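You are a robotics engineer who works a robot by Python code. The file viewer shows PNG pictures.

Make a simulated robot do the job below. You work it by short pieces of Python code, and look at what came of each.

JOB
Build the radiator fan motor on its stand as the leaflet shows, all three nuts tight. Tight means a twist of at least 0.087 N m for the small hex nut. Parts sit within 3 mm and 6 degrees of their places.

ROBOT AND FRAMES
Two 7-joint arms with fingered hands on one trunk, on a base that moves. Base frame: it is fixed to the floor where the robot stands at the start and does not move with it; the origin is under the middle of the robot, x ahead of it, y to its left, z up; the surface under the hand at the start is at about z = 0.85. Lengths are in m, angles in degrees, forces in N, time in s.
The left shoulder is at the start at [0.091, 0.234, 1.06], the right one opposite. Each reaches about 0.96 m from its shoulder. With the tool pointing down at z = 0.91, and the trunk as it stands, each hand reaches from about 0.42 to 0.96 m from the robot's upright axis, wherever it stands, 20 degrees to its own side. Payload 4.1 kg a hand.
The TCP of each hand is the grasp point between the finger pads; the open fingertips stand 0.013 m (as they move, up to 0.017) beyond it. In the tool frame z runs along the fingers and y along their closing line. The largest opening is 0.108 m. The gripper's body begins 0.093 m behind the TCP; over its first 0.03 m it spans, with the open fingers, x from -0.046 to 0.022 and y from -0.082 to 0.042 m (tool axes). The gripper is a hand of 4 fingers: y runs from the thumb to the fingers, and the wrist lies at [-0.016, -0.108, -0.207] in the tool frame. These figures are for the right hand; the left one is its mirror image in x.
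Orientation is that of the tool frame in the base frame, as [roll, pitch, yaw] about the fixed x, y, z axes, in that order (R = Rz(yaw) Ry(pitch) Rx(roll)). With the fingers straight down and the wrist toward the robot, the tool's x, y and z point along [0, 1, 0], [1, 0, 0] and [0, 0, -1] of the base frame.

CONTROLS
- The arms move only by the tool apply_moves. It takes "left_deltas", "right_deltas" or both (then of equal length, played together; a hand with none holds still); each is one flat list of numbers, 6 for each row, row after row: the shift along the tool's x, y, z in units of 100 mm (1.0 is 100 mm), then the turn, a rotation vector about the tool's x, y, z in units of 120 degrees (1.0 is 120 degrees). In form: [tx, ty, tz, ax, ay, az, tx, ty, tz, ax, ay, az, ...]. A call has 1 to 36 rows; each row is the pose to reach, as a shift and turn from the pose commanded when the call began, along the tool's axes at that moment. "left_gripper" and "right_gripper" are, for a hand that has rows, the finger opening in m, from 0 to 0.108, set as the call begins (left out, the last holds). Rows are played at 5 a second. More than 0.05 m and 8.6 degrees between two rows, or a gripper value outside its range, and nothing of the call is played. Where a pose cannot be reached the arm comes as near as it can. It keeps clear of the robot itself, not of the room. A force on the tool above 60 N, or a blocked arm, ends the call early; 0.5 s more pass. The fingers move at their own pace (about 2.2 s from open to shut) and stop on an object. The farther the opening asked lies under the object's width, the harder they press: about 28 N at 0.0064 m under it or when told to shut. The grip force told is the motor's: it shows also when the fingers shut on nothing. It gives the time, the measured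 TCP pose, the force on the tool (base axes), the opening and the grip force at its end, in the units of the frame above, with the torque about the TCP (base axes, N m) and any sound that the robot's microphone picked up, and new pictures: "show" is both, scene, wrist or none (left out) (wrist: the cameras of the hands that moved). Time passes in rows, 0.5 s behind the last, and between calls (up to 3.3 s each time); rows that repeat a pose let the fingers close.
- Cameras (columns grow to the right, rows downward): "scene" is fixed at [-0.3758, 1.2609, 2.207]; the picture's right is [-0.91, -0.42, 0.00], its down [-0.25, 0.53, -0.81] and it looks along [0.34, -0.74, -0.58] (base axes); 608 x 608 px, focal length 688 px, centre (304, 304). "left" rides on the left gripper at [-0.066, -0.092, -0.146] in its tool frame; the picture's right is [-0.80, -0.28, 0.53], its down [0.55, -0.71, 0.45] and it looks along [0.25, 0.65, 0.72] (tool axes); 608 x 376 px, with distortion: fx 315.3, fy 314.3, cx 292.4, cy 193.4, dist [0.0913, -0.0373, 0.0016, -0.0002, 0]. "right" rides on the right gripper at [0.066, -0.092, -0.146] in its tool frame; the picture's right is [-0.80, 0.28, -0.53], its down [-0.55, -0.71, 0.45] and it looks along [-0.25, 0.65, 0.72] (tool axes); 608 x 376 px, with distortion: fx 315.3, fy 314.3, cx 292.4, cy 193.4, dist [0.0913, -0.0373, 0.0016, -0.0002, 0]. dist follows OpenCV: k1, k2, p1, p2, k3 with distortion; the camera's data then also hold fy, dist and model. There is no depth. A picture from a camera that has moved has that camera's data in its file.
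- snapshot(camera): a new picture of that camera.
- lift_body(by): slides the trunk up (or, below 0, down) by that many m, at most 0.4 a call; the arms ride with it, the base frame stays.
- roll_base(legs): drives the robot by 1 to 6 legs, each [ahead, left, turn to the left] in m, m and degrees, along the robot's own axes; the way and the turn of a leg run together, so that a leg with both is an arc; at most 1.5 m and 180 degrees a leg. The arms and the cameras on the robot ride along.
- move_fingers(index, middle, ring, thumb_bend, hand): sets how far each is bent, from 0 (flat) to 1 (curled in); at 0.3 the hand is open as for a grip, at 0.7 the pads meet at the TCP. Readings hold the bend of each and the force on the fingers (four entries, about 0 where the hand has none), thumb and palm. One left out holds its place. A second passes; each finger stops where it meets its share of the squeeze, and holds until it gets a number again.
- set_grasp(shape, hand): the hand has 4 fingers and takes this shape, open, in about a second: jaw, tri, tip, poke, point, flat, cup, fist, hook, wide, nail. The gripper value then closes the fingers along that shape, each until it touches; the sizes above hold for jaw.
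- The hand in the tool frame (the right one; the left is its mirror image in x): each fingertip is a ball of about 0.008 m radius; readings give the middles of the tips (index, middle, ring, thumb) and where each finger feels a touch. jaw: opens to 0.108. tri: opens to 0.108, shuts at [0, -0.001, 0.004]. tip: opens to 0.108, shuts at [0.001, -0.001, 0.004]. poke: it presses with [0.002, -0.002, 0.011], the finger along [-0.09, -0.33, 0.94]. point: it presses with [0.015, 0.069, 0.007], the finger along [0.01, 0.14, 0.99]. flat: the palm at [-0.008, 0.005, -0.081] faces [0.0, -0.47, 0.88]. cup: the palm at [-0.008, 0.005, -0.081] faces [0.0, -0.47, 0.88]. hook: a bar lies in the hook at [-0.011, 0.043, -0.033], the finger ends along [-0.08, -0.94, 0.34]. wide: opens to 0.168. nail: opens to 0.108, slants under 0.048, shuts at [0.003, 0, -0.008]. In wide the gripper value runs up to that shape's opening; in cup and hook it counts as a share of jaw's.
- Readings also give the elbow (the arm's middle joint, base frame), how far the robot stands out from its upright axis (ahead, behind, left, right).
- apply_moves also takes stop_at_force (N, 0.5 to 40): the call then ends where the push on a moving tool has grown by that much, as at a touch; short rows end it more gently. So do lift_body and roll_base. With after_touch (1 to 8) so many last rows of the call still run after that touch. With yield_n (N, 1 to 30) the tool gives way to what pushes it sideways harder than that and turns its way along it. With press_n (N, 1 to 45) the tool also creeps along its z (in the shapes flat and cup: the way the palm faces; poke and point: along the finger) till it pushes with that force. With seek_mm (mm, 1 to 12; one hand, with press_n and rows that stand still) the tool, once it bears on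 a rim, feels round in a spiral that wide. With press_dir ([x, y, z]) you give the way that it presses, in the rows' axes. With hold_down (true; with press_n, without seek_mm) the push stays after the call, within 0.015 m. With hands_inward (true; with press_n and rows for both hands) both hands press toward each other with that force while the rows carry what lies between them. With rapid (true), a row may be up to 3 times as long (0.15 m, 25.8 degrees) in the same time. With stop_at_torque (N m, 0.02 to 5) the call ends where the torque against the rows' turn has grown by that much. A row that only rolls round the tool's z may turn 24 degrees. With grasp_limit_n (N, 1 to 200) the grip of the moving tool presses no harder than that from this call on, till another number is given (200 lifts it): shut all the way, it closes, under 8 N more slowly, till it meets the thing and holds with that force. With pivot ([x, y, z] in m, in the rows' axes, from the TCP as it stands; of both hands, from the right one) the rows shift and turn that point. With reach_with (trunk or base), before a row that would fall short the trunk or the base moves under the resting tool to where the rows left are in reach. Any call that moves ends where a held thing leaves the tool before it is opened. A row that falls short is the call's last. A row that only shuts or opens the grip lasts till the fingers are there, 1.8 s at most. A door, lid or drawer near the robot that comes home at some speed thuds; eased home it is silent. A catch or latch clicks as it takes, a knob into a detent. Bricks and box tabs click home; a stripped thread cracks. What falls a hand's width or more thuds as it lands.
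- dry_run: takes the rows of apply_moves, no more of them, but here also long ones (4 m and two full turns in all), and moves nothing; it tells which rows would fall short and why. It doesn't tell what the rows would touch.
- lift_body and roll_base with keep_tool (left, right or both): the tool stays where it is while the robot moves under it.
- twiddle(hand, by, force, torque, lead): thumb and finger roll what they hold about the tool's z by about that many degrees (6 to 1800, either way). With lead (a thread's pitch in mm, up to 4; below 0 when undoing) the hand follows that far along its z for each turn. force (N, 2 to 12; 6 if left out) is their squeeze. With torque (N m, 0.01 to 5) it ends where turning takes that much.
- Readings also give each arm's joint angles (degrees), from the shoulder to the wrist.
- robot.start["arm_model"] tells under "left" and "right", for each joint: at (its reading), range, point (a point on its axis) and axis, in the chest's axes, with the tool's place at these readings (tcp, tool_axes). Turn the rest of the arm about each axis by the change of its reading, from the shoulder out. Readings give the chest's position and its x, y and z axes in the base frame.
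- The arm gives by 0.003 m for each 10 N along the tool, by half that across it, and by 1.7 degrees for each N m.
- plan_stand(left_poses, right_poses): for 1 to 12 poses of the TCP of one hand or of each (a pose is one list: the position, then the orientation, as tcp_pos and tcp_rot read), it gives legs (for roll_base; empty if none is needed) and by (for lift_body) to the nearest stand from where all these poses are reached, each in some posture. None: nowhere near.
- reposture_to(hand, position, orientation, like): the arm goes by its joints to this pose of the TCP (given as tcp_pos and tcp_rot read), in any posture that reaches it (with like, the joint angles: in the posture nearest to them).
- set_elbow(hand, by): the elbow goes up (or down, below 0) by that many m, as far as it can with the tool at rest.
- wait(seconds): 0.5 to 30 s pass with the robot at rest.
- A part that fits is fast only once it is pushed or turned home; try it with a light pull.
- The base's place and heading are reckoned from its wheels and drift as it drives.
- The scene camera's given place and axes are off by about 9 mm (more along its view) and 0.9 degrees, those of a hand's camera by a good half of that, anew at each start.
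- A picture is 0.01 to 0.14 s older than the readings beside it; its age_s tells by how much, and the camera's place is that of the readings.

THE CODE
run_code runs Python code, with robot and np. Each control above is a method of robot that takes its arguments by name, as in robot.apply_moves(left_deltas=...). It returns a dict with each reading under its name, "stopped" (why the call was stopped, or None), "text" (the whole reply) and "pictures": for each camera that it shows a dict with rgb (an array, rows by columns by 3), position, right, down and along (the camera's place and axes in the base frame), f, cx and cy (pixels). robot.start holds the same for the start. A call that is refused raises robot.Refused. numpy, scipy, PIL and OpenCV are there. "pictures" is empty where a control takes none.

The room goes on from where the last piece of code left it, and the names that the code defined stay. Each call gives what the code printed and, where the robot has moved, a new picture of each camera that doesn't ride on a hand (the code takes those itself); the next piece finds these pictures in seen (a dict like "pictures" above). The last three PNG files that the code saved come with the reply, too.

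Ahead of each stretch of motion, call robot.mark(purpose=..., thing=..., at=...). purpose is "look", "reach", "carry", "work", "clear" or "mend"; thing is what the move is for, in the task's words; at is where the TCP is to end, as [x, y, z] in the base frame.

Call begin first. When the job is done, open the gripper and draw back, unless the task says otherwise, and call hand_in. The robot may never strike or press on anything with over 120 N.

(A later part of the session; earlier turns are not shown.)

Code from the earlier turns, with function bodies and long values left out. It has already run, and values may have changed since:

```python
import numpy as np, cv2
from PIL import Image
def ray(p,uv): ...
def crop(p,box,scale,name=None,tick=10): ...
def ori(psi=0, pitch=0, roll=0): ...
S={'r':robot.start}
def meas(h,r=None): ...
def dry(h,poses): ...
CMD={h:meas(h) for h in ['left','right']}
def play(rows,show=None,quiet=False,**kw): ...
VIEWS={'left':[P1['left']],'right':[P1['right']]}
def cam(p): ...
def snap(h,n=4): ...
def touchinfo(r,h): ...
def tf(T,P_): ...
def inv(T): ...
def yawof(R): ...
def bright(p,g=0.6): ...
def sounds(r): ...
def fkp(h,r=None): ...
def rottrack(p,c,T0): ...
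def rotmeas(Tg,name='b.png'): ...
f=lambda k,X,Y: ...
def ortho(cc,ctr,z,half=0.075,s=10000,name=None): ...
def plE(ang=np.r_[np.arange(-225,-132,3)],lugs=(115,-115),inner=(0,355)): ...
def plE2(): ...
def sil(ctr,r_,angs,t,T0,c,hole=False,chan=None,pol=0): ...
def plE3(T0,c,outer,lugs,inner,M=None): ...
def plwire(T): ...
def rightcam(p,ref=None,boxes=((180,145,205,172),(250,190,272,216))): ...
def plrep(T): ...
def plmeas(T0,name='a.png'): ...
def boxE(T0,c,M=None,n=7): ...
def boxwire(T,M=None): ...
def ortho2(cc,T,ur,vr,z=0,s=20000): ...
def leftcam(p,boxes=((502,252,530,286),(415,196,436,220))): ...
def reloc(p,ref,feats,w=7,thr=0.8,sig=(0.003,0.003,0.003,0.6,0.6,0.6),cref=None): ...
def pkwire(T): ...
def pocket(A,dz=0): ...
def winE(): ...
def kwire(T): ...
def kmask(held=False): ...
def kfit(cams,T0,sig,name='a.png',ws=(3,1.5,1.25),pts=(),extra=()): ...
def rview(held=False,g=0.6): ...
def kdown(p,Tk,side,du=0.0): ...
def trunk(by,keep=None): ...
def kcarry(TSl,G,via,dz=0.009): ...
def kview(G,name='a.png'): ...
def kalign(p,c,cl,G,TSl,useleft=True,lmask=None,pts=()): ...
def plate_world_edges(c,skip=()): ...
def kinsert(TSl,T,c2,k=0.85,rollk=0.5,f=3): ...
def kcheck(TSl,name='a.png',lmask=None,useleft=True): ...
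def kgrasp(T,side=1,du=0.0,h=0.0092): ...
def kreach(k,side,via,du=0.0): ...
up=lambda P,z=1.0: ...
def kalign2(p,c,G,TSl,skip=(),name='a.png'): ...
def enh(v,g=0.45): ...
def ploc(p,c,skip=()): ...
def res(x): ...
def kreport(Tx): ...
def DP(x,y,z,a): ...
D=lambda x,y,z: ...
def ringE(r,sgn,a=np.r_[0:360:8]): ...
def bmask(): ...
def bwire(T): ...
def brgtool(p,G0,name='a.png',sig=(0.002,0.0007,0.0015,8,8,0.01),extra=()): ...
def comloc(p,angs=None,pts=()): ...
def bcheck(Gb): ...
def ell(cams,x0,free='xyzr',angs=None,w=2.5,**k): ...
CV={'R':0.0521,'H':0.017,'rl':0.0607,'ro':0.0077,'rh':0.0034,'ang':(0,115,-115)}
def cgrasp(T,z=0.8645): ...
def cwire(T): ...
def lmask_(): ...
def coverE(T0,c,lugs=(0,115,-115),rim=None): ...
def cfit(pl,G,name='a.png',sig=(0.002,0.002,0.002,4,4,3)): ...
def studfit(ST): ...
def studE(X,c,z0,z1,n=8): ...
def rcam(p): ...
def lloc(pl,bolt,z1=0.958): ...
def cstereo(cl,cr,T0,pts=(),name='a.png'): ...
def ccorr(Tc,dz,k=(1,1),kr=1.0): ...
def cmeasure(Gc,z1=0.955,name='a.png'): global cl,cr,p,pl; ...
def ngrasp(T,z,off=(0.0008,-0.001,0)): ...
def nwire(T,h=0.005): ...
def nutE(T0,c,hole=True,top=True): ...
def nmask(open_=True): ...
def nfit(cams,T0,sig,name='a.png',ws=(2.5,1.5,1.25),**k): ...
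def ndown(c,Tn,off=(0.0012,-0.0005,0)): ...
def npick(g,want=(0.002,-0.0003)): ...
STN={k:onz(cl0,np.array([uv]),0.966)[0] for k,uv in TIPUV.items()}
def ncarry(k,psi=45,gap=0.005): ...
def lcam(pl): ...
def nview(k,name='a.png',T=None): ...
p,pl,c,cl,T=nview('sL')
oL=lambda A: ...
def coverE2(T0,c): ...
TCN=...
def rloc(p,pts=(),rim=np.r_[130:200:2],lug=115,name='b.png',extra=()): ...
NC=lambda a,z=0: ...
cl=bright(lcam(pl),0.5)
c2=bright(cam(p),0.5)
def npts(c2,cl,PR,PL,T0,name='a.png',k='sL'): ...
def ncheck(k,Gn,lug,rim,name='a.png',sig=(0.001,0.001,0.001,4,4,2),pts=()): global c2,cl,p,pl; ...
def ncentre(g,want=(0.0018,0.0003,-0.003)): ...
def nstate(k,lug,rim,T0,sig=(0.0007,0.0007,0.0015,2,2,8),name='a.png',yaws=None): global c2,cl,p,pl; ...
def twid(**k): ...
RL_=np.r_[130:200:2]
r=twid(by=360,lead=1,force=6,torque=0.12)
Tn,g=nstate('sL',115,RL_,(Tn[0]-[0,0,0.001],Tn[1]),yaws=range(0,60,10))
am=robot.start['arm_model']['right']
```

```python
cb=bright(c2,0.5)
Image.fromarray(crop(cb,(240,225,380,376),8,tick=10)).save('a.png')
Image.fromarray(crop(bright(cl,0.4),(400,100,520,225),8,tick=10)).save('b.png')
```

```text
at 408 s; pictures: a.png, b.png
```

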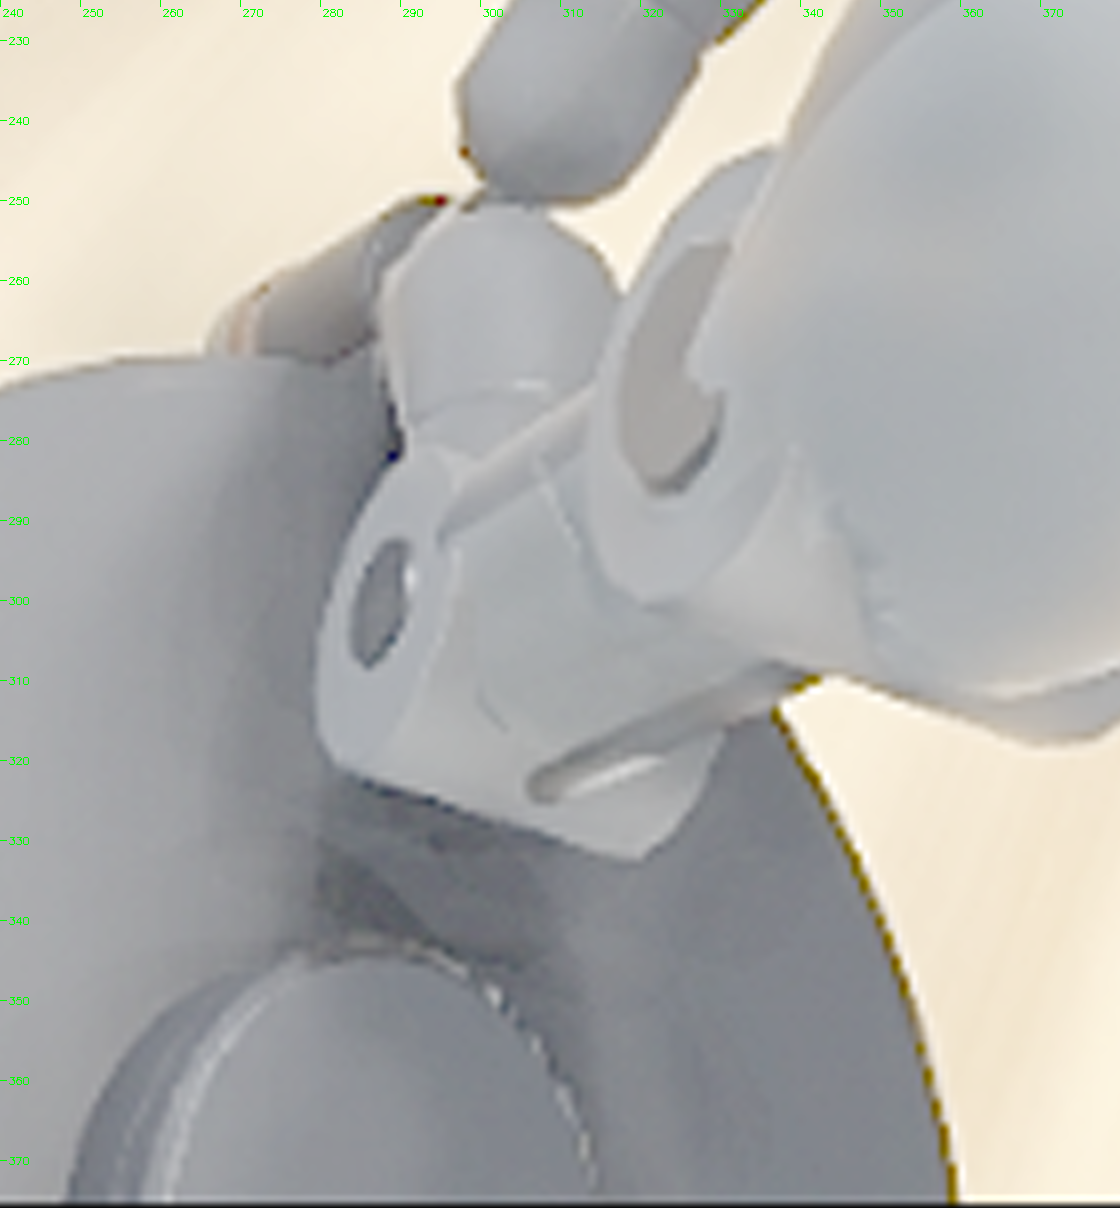

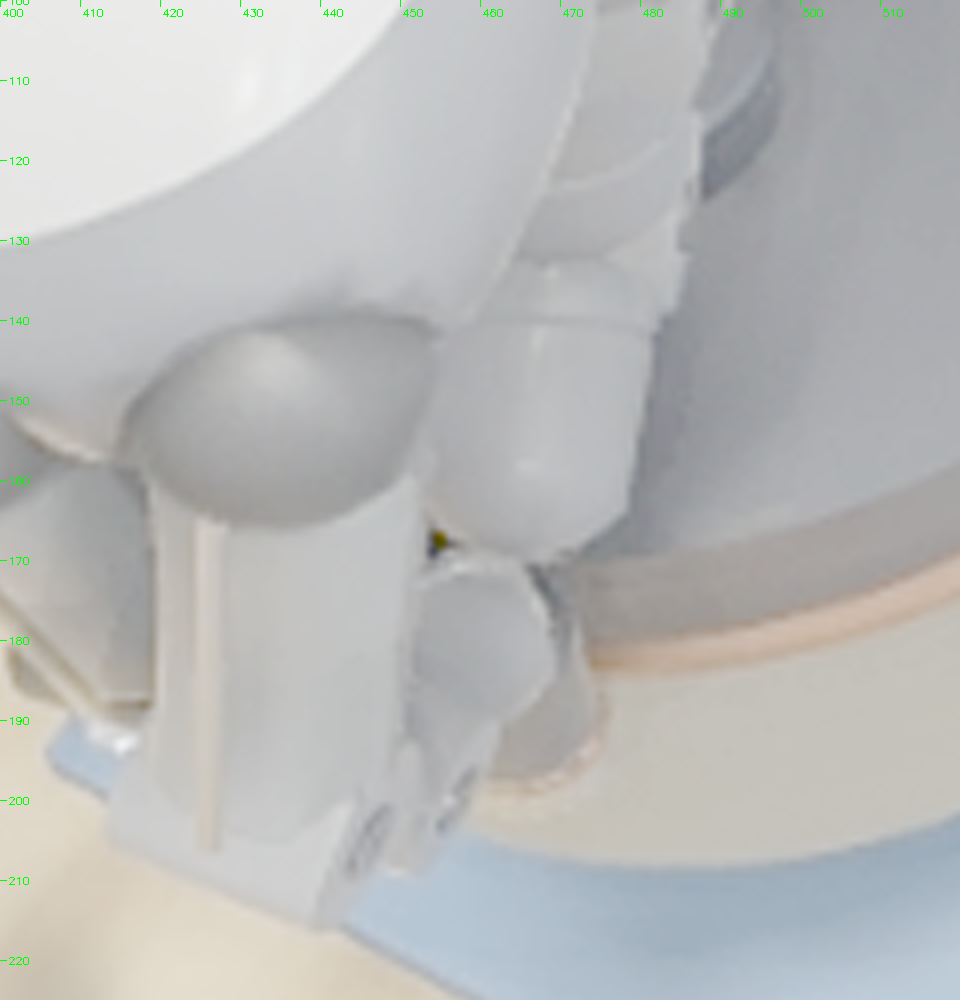

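```python
Ti=inv(c2['T'])
def onx(uv,x):
    d=Ti[1]@ray(c2,np.array([uv],float))[0]; o=tf(Ti,c2['position'])[0]; t=(x-o[0])/d[0]; return ((o+t*d)*1000).round(1)
for x in (0.009,0.0105,0.012): print(x,'pin',onx((287.5,300),x),'edge',onx((282,321),x),onx((279.5,310),x),onx((284,291),x))
for x in (-0.005,-0.007,-0.009): print(x,onx((319,332),x))
print('boss centre in tool',(tf(Ti,tf(TCN,np.array([0,0,0.0095])))*1000).round(1))
print(c2['T'][0], TCN, STN)
```

```text
0.009 pin [  9.  -32.9 -15.8] edge [  9.  -42.9 -16.9] [  9.  -36.7 -10.8] [  9.  -26.7  -8.9]
0.0105 pin [ 10.5 -34.4 -18.9] edge [ 10.5 -44.1 -20. ] [ 10.5 -38.1 -14.1] [ 10.5 -28.3 -12.2]
0.012 pin [ 12.  -35.9 -22.1] edge [ 12.  -45.3 -23.2] [ 12.  -39.5 -17.4] [ 12.  -29.9 -15.6]
-0.005 [ -5.  -42.4 -25.4]
-0.007 [ -7.  -41.1 -22.3]
-0.009 [ -9.  -39.8 -19.1]
boss centre in tool [[ -9.1 -58.2  -1.3]]
[0.45541429 0.25507184 0.96602623] (array([0.4796816 , 0.2013251 , 0.95743569]), array([[ 0.99949702,  0.03143917, -0.00415854],
       [-0.03141655,  0.9994918 ,  0.00539833],
       [ 0.00432615, -0.00526497,  0.99997678]])) {'s0': array([0.54018823, 0.19933142, 0.966     ]), 'sL': array([0.45500905, 0.25662317, 0.9664    ]), 'sR': array([0.45264692, 0.14585865, 0.966     ])}
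at 408 s; pictures: none, as the robot has not moved
```

```python
AX={'sL':np.array([0.4555,0.2565])}
GW=np.array([0.0018,0.0005,-0.0032]); BI=np.array([0.0005,0.0003,-0.0003])
def gpose(k,psi,zt,corr=np.zeros(3)):
    R_=ori(psi,0); return (np.r_[AX[k],zt]-R_@GW-BI+corr,R_)
robot.mark(purpose='work',thing='first nut',at=[float(v) for v in gpose('sL',105,0.9653)[0].round(4)])
p0,R_=CMD['right']; Pg=gpose('sL',105,0.9653)
r=play({'right':[(p0,R_),((p0+Pg[0])/2,Pg[1]),Pg]},right_gripper=0.016); touchinfo(r,'right')
Tn,g=nstate('sL',115,np.r_[120:200:2],(np.r_[AX['sL'],0.9653],Tn[1]),yaws=range(0,60,10))
```

```text
t=409.7 stopped=None
 right p=[0.4574, 0.2562, 0.9616] rpy=[-179.9, 0.1, -165.1] psi=104.9 F=[-0.9, -0.1, 0.1] T=[0.01, 0.02, 0.02] open=0.0177 gf=0.1 elbow=[0.4067, -0.1774, 1.1413] q=[103.8, 6.4, -66.1, 75.8, 107.5, -60.5, -15.8]
  right joints allow a turn about the tool's z of: [90.0, -40.0]
  meas-cmd right [ 0.5  0.  -0.8] [-0.07 -0.12 -0.1 ]
 tips [[0.0016, 0.0157, -0.0072], [-0.01, -0.0045, -0.0509], [-0.0271, -0.0088, -0.0597], [0.001, -0.0167, -0.0096]] ff [0.0, 0.1, 0.1, 0.0, 0.1, 0.1] bend [0.71, 0.93, 0.95, 0.3]
lshift [-0.19  0.37] [0.97, 0.05, 0.48]
localize d [ 0.5  1.3 -2. ] [-0.02  0.02 -0.27] res []
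nut [0.4552 0.2565 0.9653] yaw 56.7 tilt [ 0.2 -0.2] top in tool [ 3.3 -0.3 -5. ] above cover 2.9
at 410 s; pictures: scene, a.png
```

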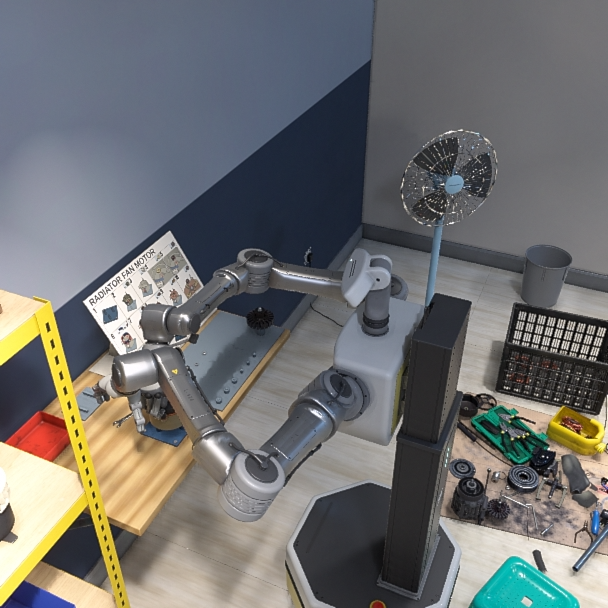

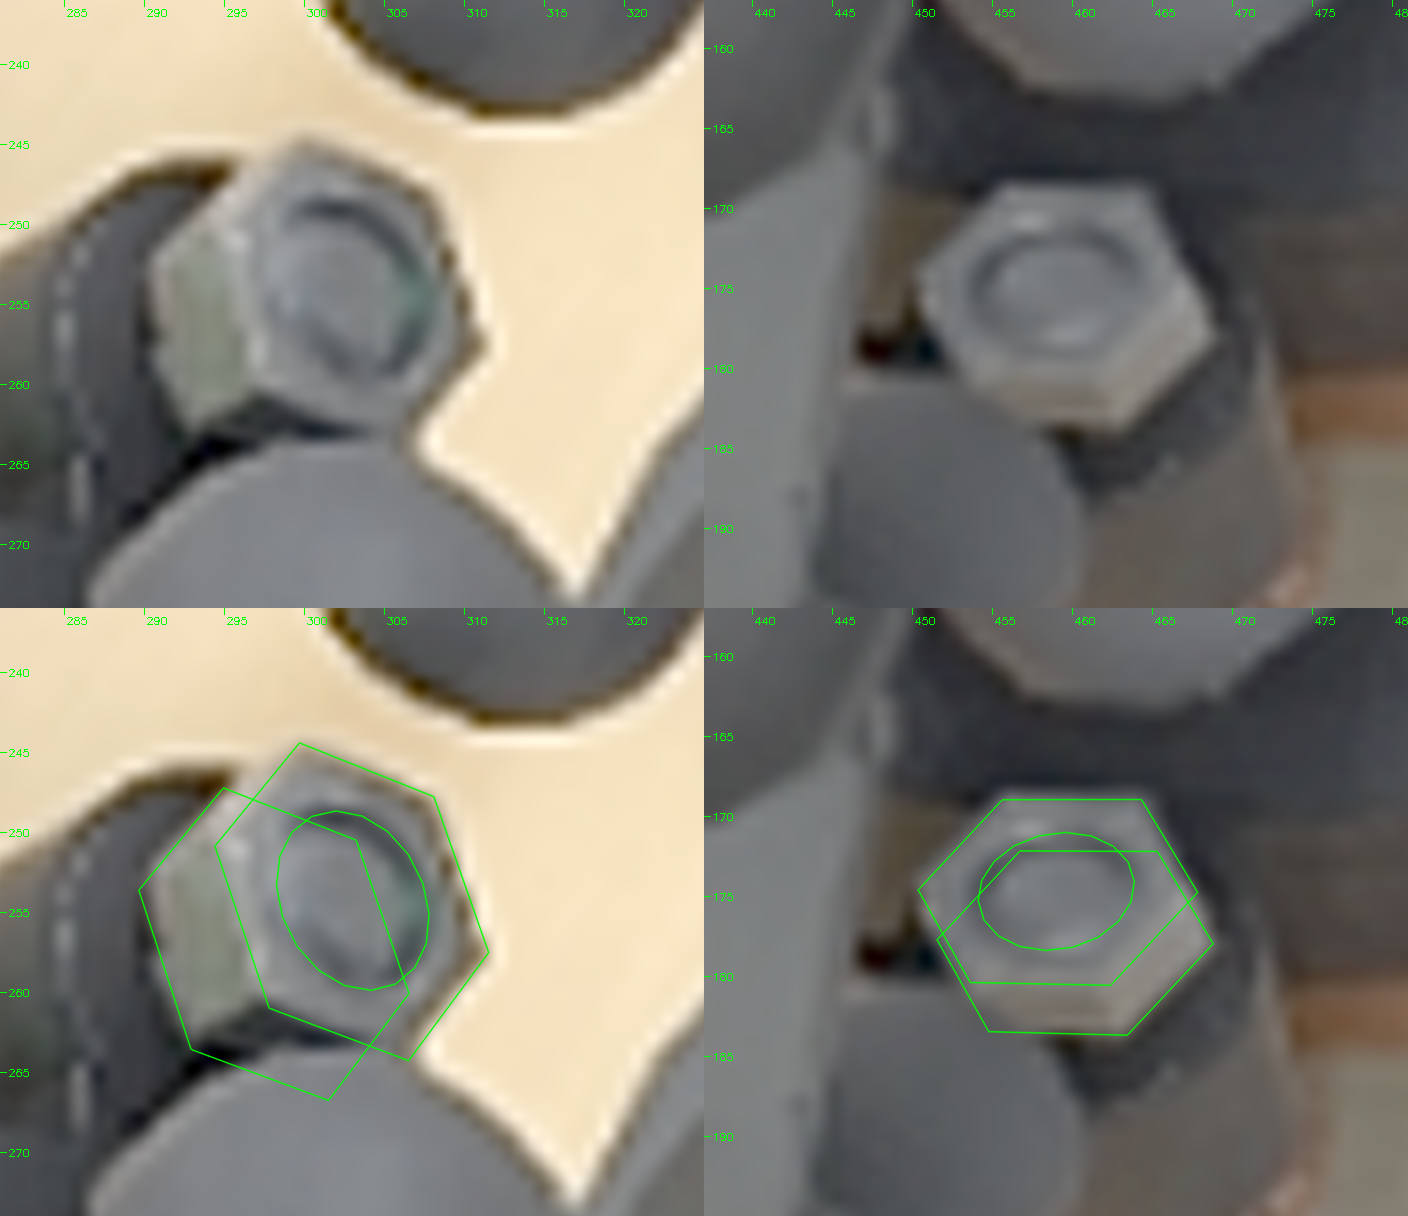

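```python
def turnrows(k,a0,a1,z0,z1,step=15,corr=np.zeros(3),corr1=None):
    n=max(1,int(np.ceil(abs(a1-a0)/step+(1 if abs(a1-a0)>2*step else 0)-1e-6))); w=np.ones(n)
    if n>=4: w[0]=0.5; w[-1]=0.5
    s=np.cumsum(w)/w.sum(); c1=corr if corr1 is None else corr1
    return [gpose(k,a0+(a1-a0)*t,z0+(z1-z0)*t,corr+(c1-corr)*t) for t in s]
def psiof(R_): return (yawof(R_)-90+180)%360-180
def nutin(k,zt,r=None):
    p_,R_=meas('right',r or S['r']); return (R_.T@(np.r_[AX[k],zt]-p_-BI)*1000).round(1)
def rep(k,zt,r):
    p_,R_=meas('right',r)
    print('t %.1f'%r['time_s'],'stop',r['stopped'],'psi %.1f'%psiof(R_),'nut in tool',nutin(k,zt,r),'F',r['right_force'],'T',r['right_wrist_torque'],'open',r['right_opening'],'gf',r['right_gripper_force'],'ff',[r['right_finger forces'][i] for i in (0,4)],'touch',[r.get('right_touch',[None]*4)[i] for i in (0,3)],'tips',[r['right_fingertips'][i] for i in (0,3)]); sounds(r)
zt=0.9653
ps=[CMD['right']]+turnrows('sL',105,-15,zt,zt-0.00033,step=12)
try:
    r=play({'right':ps},quiet=True,right_gripper=0.0,grasp_limit_n=8,stop_at_torque=0.15); rep('sL',zt-0.0003,r); print(r['right_joint angles'],r['right_elbow'])
except robot.Refused as e: print('refused',e)
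```

```text
t 414.0 stop None psi -15.0 nut in tool [ 3.8 -0.1 -1.5] F [-2.5, -2.8, 4.1] T [-0.01, -0.01, -0.01] open 0.0043 gf 7.9 ff [8.1, 8.6] touch [[0.0022, 0.0054, -0.0021], [0.0015, -0.0046, -0.0005]] tips [[0.0028, 0.0093, -0.008], [0.0019, -0.0103, -0.009]]
[117.0, -6.3, -75.8, 76.9, 77.1, -99.9, 119.8] [0.3486, -0.0817, 1.1793]
at 414 s; pictures: scene
```

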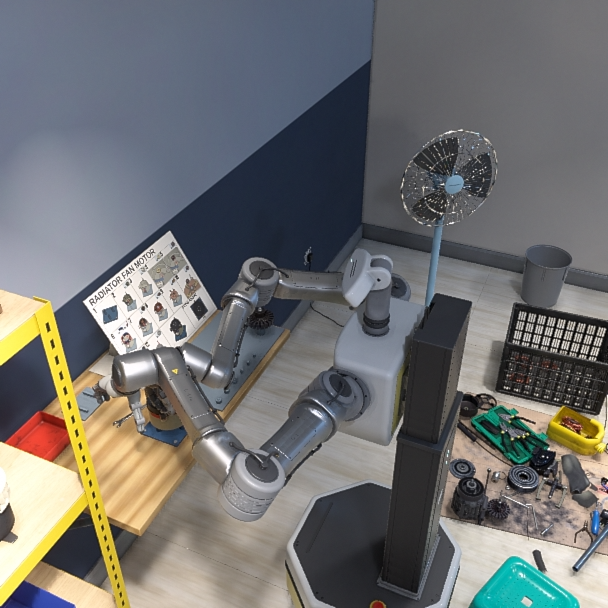

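```python
zt-=0.00033
ps=[CMD['right']]+turnrows('sL',-15,105,zt,zt,step=15)
r=play({'right':ps},quiet=True,right_gripper=0.017); rep('sL',zt,r); print(r['right_joint angles'],r['right_elbow'])
Tn,g=nstate('sL',115,np.r_[120:200:2],(np.r_[AX['sL'],zt],Tn[1]),yaws=range(0,60,10))
```

```text
t 418.2 stop None psi 105.3 nut in tool [ 2.   0.8 -2.9] F [0.3, -0.1, -0.5] T [0.0, -0.01, 0.0] open 0.0168 gf 0.1 ff [0.0, 0.0] touch [None, None] tips [[0.002, 0.0162, -0.0068], [0.0004, -0.0172, -0.0091]]
[101.9, 5.9, -63.7, 76.1, 105.3, -62.3, -15.8] [0.4087, -0.1805, 1.1298]
lshift [-0.19  0.28] [0.98, 0, 0.51]
localize d [ 0.1  1.3 -1.6] [-0.06  0.   -0.36] res []
nut [0.4552 0.2566 0.9652] yaw 56.7 tilt [-0.1 -0.3] top in tool [ 2.6  0.6 -4.6] above cover 2.8
at 418 s; pictures: scene, a.png
```

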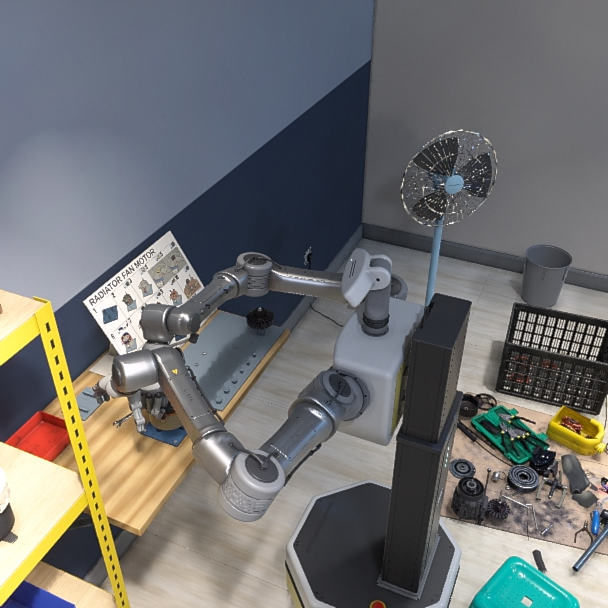

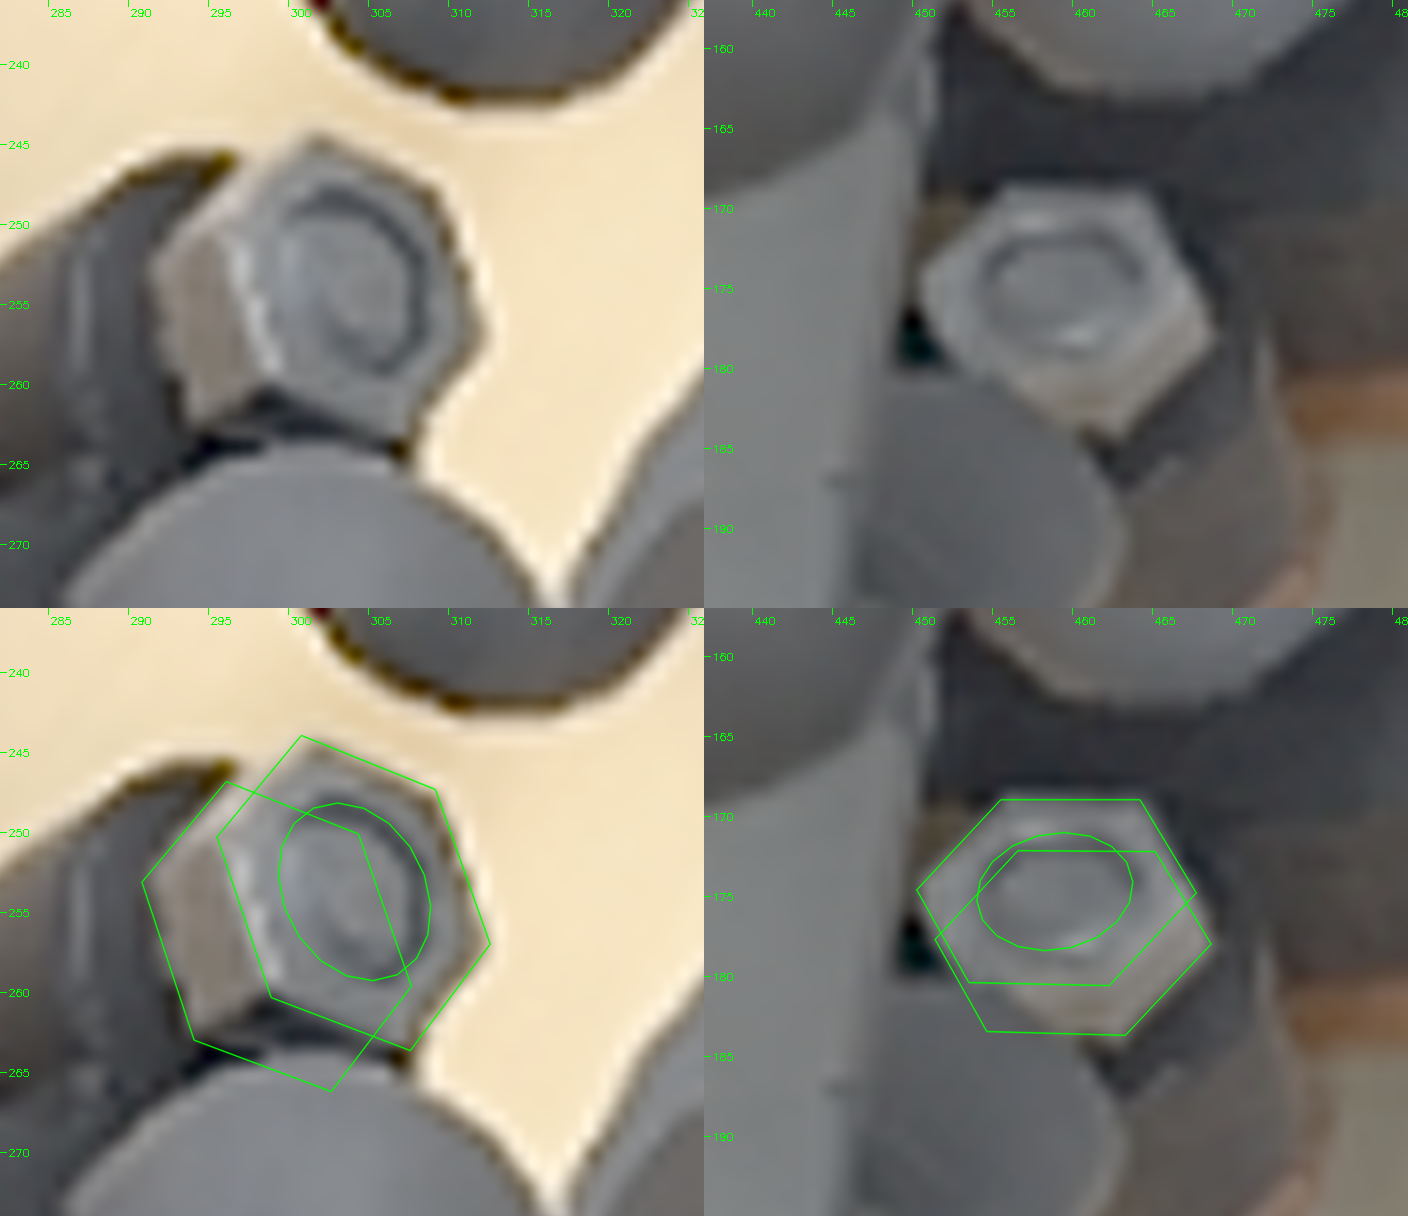

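```python
def stroke(k,a0,a1,zt,dz,F=6,tq=0.12,deep=0.0005,step=15):
    c=np.array([0,0,-deep])
    ps=[CMD['right']]+turnrows(k,a0,a1,zt,zt-dz,step=step,corr=c)
    r=play({'right':ps},quiet=True,right_gripper=0.0,grasp_limit_n=F,stop_at_torque=tq); rep(k,zt-dz,r); return r
def back(k,a1,zt,op=0.017,deep=0.0005,step=17.2,corr=np.zeros(3)):
    a0=psiof(CMD['right'][1]); ps=[CMD['right']]+turnrows(k,a0,a1,zt,zt,step=step,corr=np.array([0,0,-deep]),corr1=np.array([0,0,-deep])+corr)
    r=play({'right':ps},quiet=True,right_gripper=op); rep(k,zt,r); return r
print(CV)
for i in range(2):
    r=stroke('sL',105,-15,zt,0.00033); zt-=0.00033
    if r['stopped']: break
    r=back('sL',105,zt)
Tn,g=nstate('sL',115,np.r_[120:200:2],(np.r_[AX['sL'],zt],Tn[1]),yaws=range(0,60,10))
```

```text
{'R': 0.0521, 'H': 0.017, 'rl': 0.0607, 'ro': 0.0077, 'rh': 0.0034, 'ang': (0, 115, -115)}
t 421.6 stop None psi -14.9 nut in tool [ 3.2  0.7 -1.2] F [-2.6, -2.1, 4.9] T [-0.01, -0.03, -0.02] open 0.0059 gf 6.0 ff [4.4, 7.7] touch [[0.001, 0.0048, -0.0021], [0.0019, -0.0055, -0.0022]] tips [[0.0022, 0.0091, -0.0078], [0.0021, -0.0107, -0.009]]
t 425.5 stop None psi 105.2 nut in tool [ 2.3  1.5 -3.6] F [0.4, 0.0, 0.4] T [-0.02, -0.02, -0.01] open 0.0186 gf 0.1 ff [0.0, 0.1] touch [None, None] tips [[0.0026, 0.0175, -0.0082], [0.0013, -0.0171, -0.0091]]
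t 429.1 stop None psi -14.9 nut in tool [ 2.2 -0.6 -3.4] F [-0.6, -0.8, 5.9] T [0.01, 0.01, 0.01] open 0.0047 gf 4.4 ff [4.5, 6.6] touch [[0.0021, 0.0051, -0.0022], [0.0038, -0.0047, -0.0024]] tips [[0.0033, 0.0093, -0.0083], [0.0029, -0.01, -0.0097]]
t 433.0 stop None psi 105.1 nut in tool [ 2.5  0.6 -3.4] F [-0.2, -0.1, -0.1] T [0.03, 0.05, 0.03] open 0.0174 gf 0.1 ff [0.0, 0.0] touch [None, None] tips [[0.0023, 0.017, -0.0076], [0.0015, -0.0171, -0.0089]]
lshift [0.01 0.26] [0.98, 0.05, 0.5]
localize d [ 0.4  0.9 -1.7] [-0.05  0.07 -0.41] res []
nut [0.4554 0.2565 0.9646] yaw 57.5 tilt [ 3.1 -1.9] top in tool [ 3.   0.2 -5.1] above cover 2.2
at 433 s; pictures: scene, a.png
```

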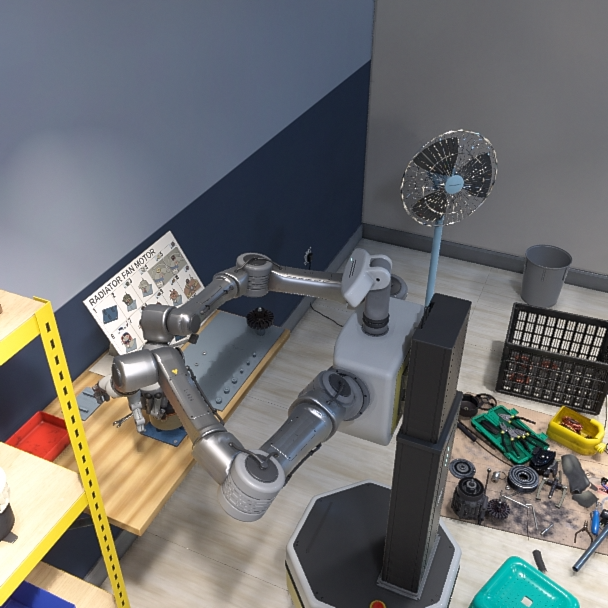

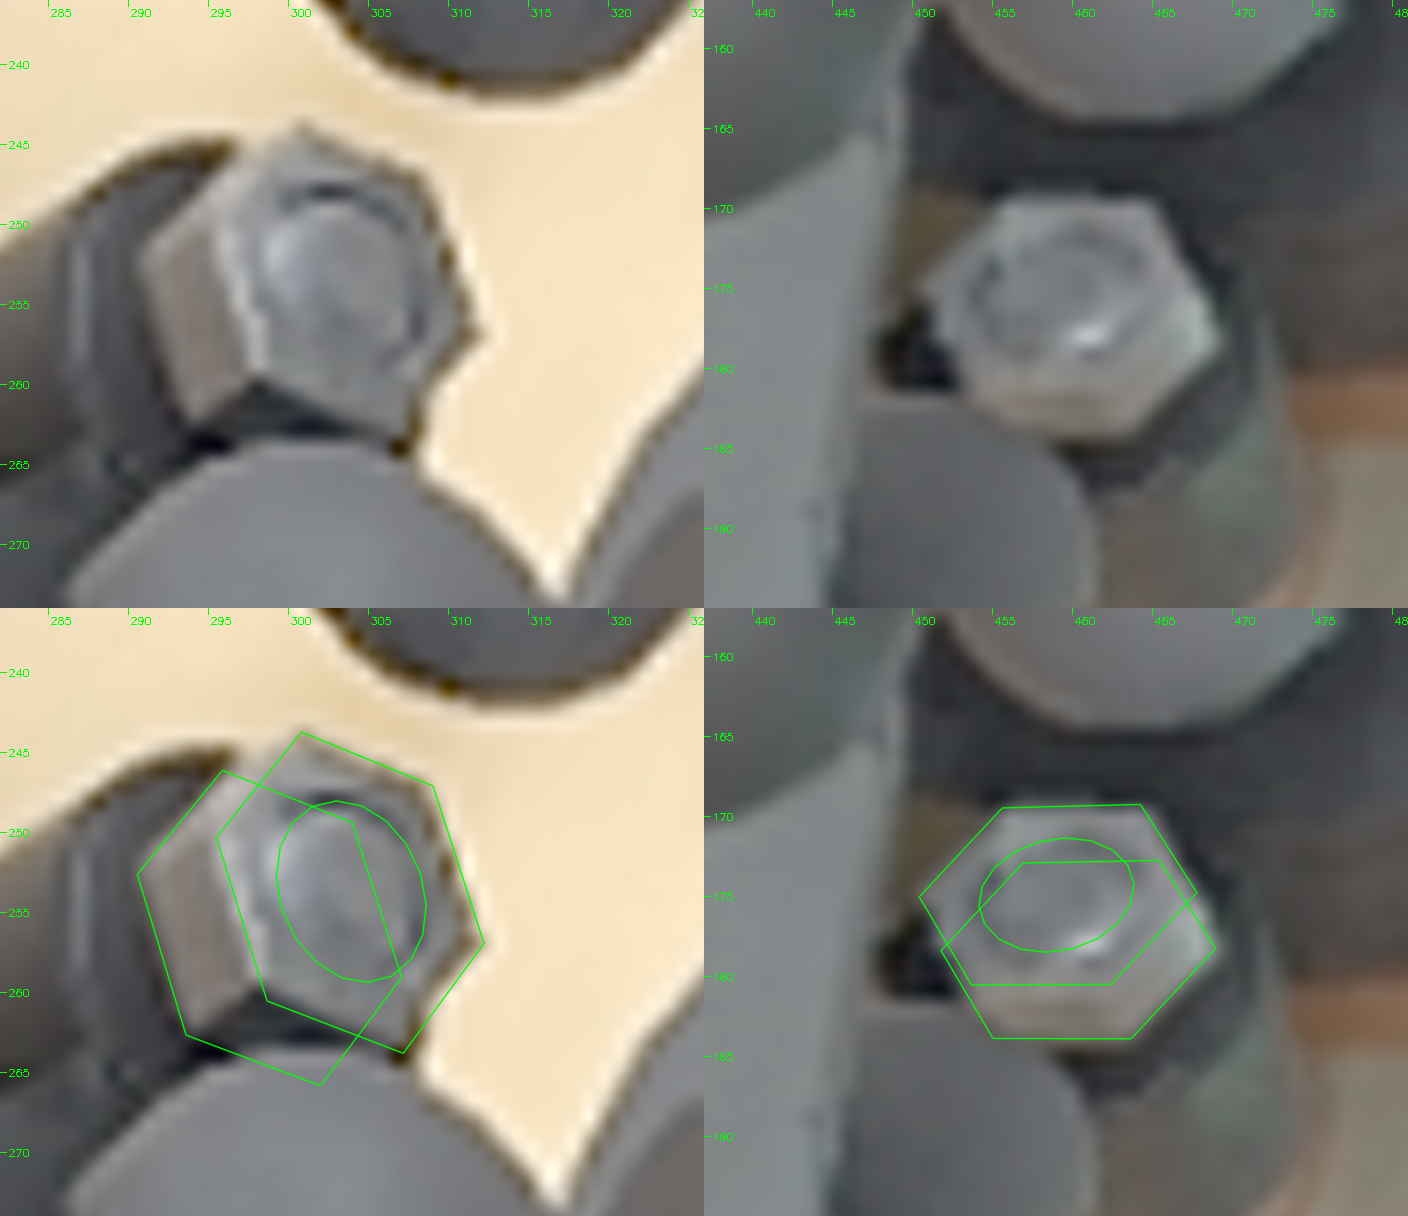

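```python
zt=0.9644
for i in range(3):
    r=stroke('sL',105,-15,zt,0.00033,F=6,tq=0.1); zt-=0.00033
    if r['stopped']: break
    r=back('sL',105,zt)
if not r['stopped']: Tn,g=nstate('sL',115,np.r_[120:200:2],(np.r_[AX['sL'],zt],Tn[1]),yaws=range(0,60,10))
```

```text
t 436.2 stop None psi -14.8 nut in tool [ 3.   0.4 -2.5] F [-1.1, -2.5, 5.3] T [0.02, -0.01, -0.01] open 0.0041 gf 4.8 ff [5.2, 6.1] touch [[0.0012, 0.006, -0.0019], [0.0025, -0.0048, -0.0016]] tips [[0.0036, 0.0099, -0.0087], [0.0022, -0.0096, -0.0091]]
t 440.1 stop None psi 105.2 nut in tool [ 2.2  1.  -4.6] F [-0.2, -0.6, 0.7] T [0.01, 0.0, -0.02] open 0.0169 gf 0.0 ff [0.0, 0.0] touch [None, None] tips [[0.0019, 0.0168, -0.0071], [0.0005, -0.0174, -0.0085]]
t 443.5 stop None psi -15.1 nut in tool [ 2.3  0.4 -1.1] F [-0.8, -1.7, 3.1] T [-0.03, -0.04, 0.05] open 0.0046 gf 6.4 ff [6.0, 6.6] touch [[0.0007, 0.0052, -0.0023], [0.0024, -0.0045, -0.0004]] tips [[0.0028, 0.0092, -0.0081], [0.0014, -0.0104, -0.0089]]
t 447.7 stop None psi 105.0 nut in tool [ 3.   1.  -3.3] F [0.2, 0.0, -0.4] T [-0.06, 0.01, 0.0] open 0.0159 gf 0.1 ff [0.0, 0.1] touch [None, None] tips [[0.0024, 0.0161, -0.0071], [0.0011, -0.0167, -0.0091]]
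t 450.9 stop None psi -14.8 nut in tool [ 0.6 -0.3 -3.7] F [-1.3, 1.9, 0.2] T [-0.01, 0.01, 0.0] open 0.0002 gf 6.4 ff [4.3, 4.9] touch [[0.0007, 0.0032, -0.0034], [-0.0002, -0.0028, -0.0018]] tips [[0.0036, 0.0058, -0.0081], [0.0013, -0.0078, -0.0087]]
t 454.1 stop None psi 105.2 nut in tool [ 2.3 -0.4 -4.3] F [0.5, 0.6, -0.7] T [0.02, -0.01, 0.02] open 0.0172 gf 0.0 ff [0.0, 0.1] touch [None, None] tips [[0.0025, 0.0175, -0.0077], [0.0011, -0.0169, -0.0092]]
lshift [-0.28  0.54] [0.95, 0.03, 0.49]
localize d [ 0.8  0.9 -1.4] [-0.02  0.03 -0.41] res []
nut [0.455  0.2567 0.9639] yaw 30.5 tilt [-2.8 -1. ] top in tool [ 3.4 -0.1 -5.4] above cover 1.5
at 454 s; pictures: scene, a.png
```

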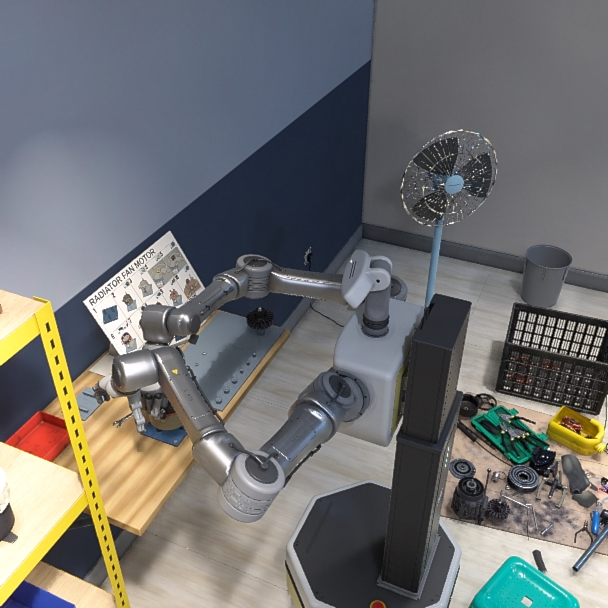

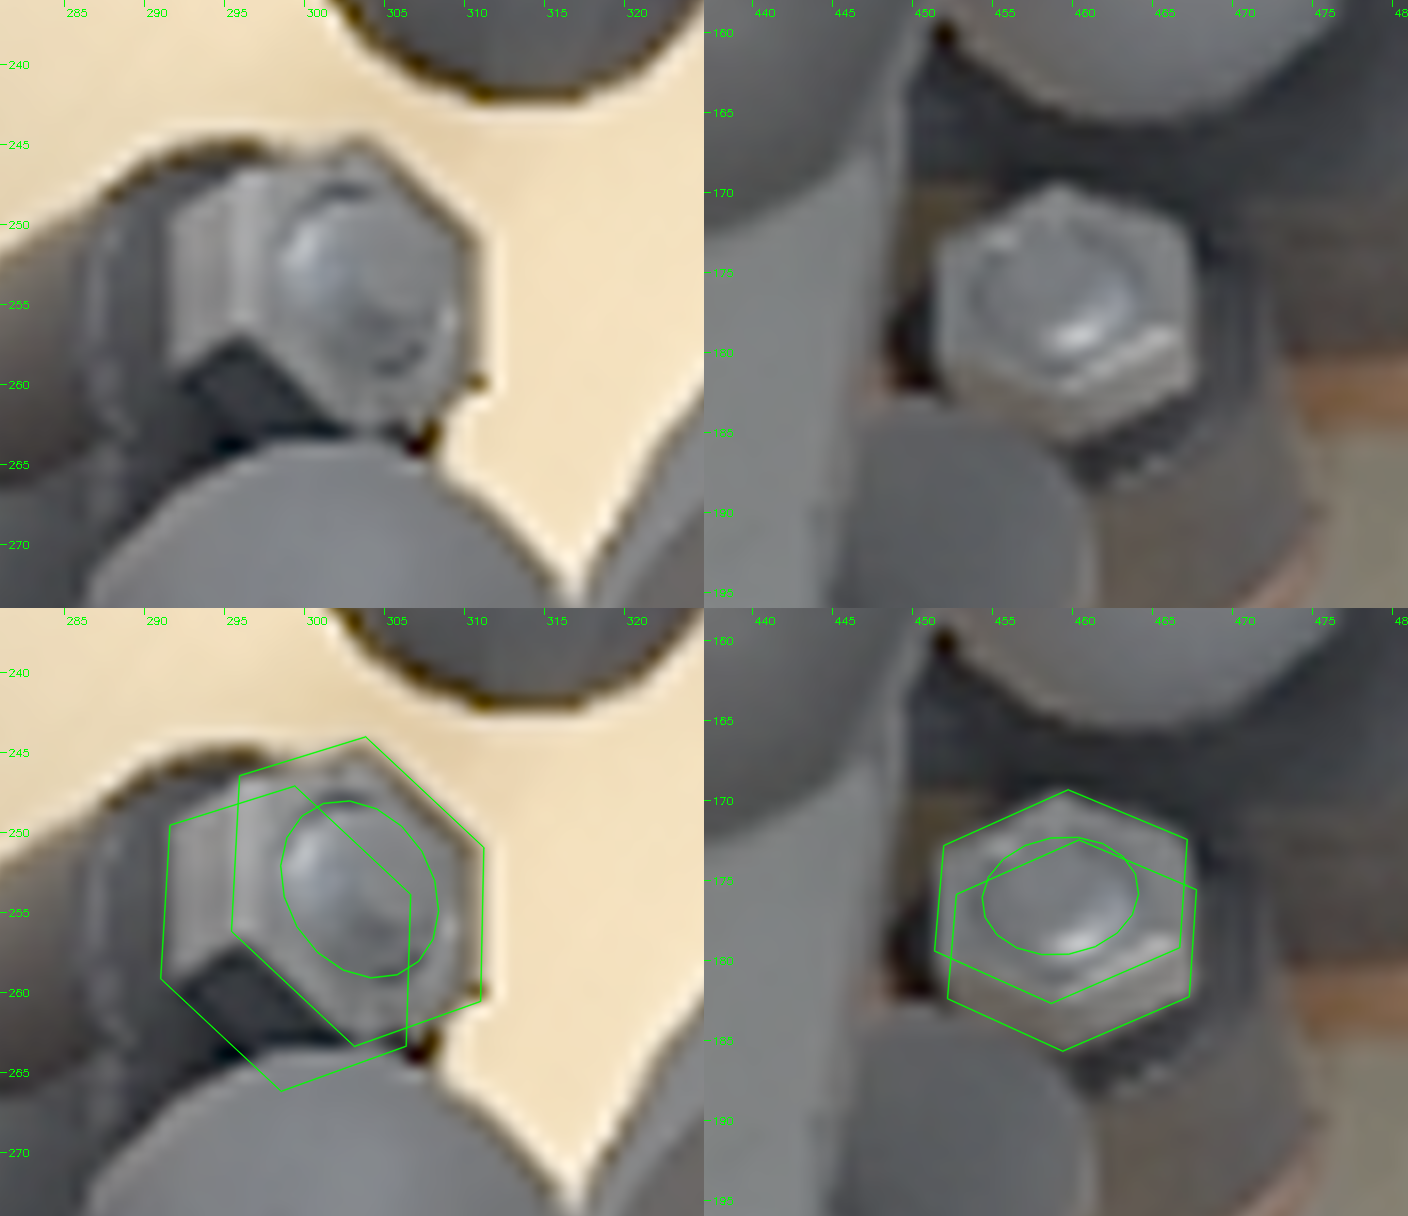

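```python
def stroke(k,a0,a1,zt,dz,F=5,tq=0.1,deep=0.003,step=15):
    c=np.array([0,0,-deep]); P1=gpose(k,a0,zt,c); p0=CMD['right'][0]
    ps=[((p0+P1[0])/2,P1[1]),P1,P1]+turnrows(k,a0,a1,zt,zt-dz,step=step,corr=c)
    r=play({'right':ps},quiet=True,right_gripper=0.0,grasp_limit_n=F,stop_at_torque=tq); rep(k,zt-dz,r); return r
def back(k,a1,zt,op=0.017,deep=0.0002,step=17.2,corr=np.zeros(3)):
    a0=psiof(CMD['right'][1]); c=np.array([0,0,-deep]); ps=[gpose(k,a0,zt,c+[0,0,-0.001]),gpose(k,a0,zt,c+[0,0,0.0007])]+turnrows(k,a0,a1,zt,zt,step=step,corr=c+[0,0,0.001],corr1=c+corr)
    r=play({'right':ps},quiet=True,right_gripper=op); rep(k,zt,r); return r
zt=0.9637
r=stroke('sL',105,-15,zt,0.0003); zt-=0.0003
```

```text
t 457.3 stop None psi -14.8 nut in tool [ 3.4 -1.1 -4.8] F [-1.8, -2.1, 4.5] T [0.03, 0.05, 0.03] open 0.0019 gf 4.7 ff [4.3, 8.7] touch [[0.0042, 0.0034, -0.0037], [0.0018, -0.0059, -0.0046]] tips [[0.0031, 0.0058, -0.0088], [0.002, -0.0077, -0.0088]]
at 457 s; pictures: scene
```

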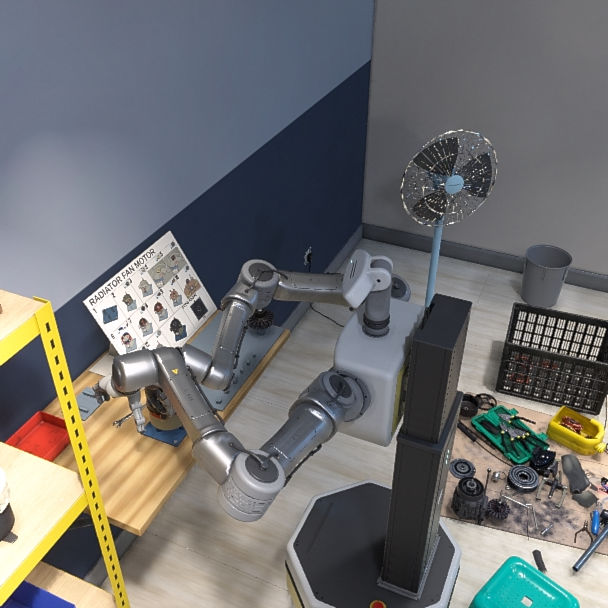

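```python
p=snap('right'); pl=snap('left'); print(r['text'][r['text'].find('right_tcp'):])
c2=cam(bright(p,0.5)); cl=bright(lcam(pl),0.5)
Image.fromarray(np.hstack([crop(c2,(265,215,345,295),10,tick=10),crop(cl,(420,135,500,215),10,tick=10)])).save('a.png')
```

```text
right_tcp_pos: [0.4552, 0.2526, 0.9589]
right_tcp_rot: [180.0, -0.2, 75.2]
right_force: [-1.8, -2.1, 4.5]
right_wrist_torque: [0.03, 0.05, 0.03]
right_opening: 0.0019
right_gripper_force: 4.7
right_shape: nail
right_bend: [0.74, 1.0, 1.0, 0.3]
right_finger forces: [4.3, 0.0, 0.0, 0.0, 8.7, 0.0]
right_fingertips: [[0.0031, 0.0058, -0.0088], [-0.0088, -0.0032, -0.0613], [-0.0263, -0.0065, -0.0694], [0.002, -0.0077, -0.0088]]
right_touch: [[0.0042, 0.0034, -0.0037], -, -, [0.0018, -0.0059, -0.0046]]
right_joint angles: [116.3, -6.5, -75.5, 76.8, 76.0, -100.2, 119.6]
right_elbow: [0.3474, -0.0794, 1.1728]
right joints allow a turn about the tool's z of: [0.0, -160.0]
trunk travel left (down, up): [-0.553, 0.387]
robot x, y, heading: [-0.0406, -0.0697, -0.0]
stands out: [0.593, 0.289, 0.681, 0.319]
chest position: [-0.0386, -0.0679, 1.0458]
chest axes: [[1.0, -0.0009, -0.0022], [0.0009, 1.0, -0.0027], [0.0022, 0.0027, 1.0]]
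lshift [-0.14  0.25] [0, 0.94, 0.94]
at 457 s; pictures: a.png
```

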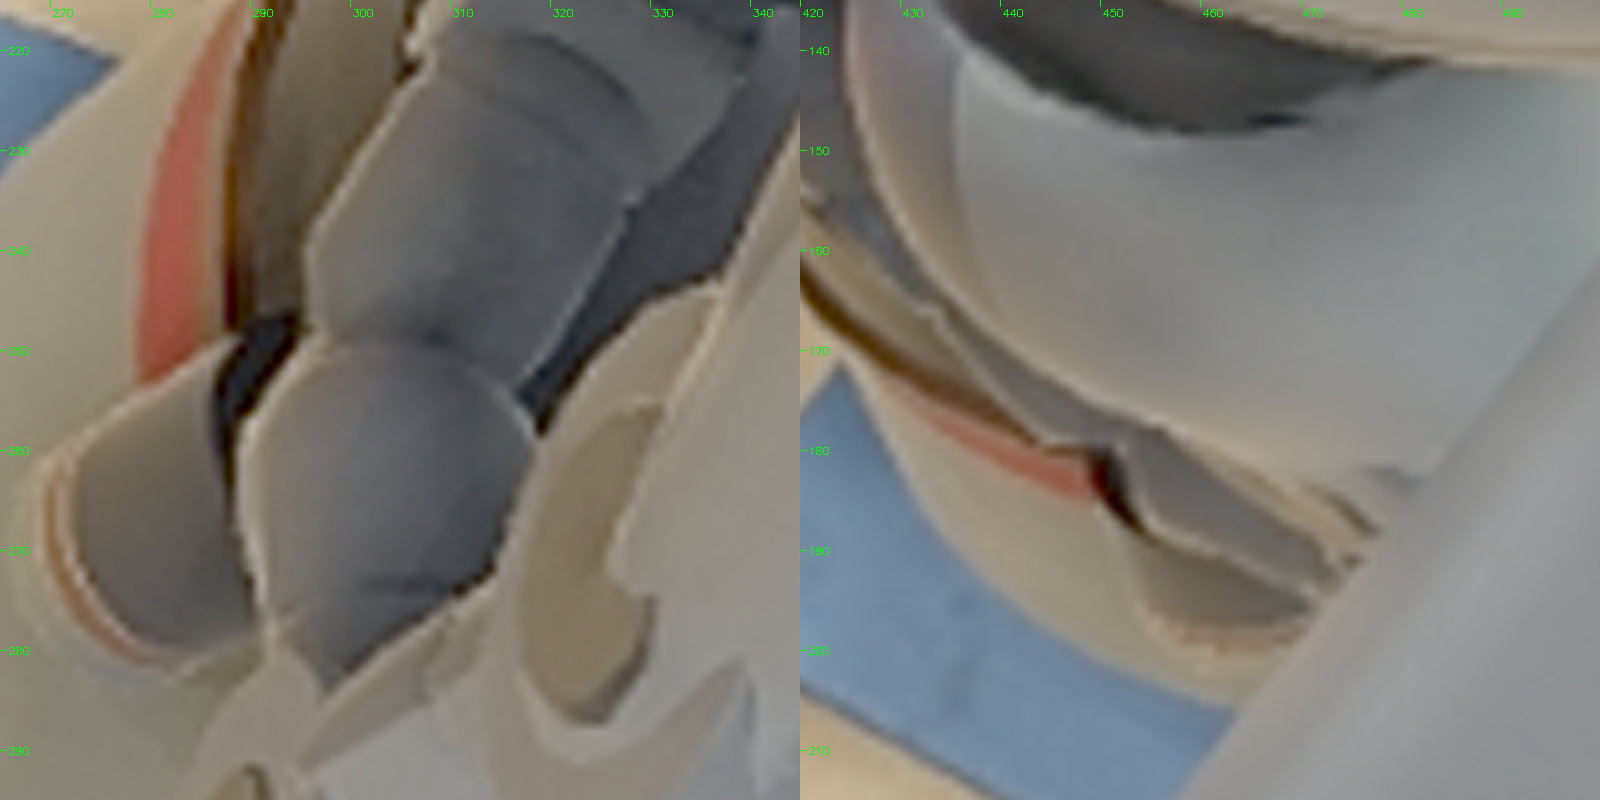

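```python
r=back('sL',105,zt)
Tn,g=nstate('sL',115,np.r_[120:200:2],(np.r_[AX['sL'],zt],Tn[1]),yaws=range(0,60,10))
```

```text
t 459.8 stop None psi 105.1 nut in tool [ 2.9 -0.1 -4. ] F [-0.4, 0.0, 0.1] T [0.01, 0.01, 0.01] open 0.0182 gf 0.0 ff [0.0, 0.1] touch [None, None] tips [[0.0026, 0.0164, -0.0081], [0.0009, -0.0171, -0.0086]]
lshift [-0.11  0.52] [0.96, 0, 0.46]
localize d [ 1.   1.1 -1.8] [-0.08  0.02 -0.56] res []
nut [0.4556 0.2568 0.9635] yaw 0.2 tilt [ 1.  -0.8] top in tool [ 3.5 -0.4 -5.3] above cover 1.1
at 460 s; pictures: scene, a.png
```

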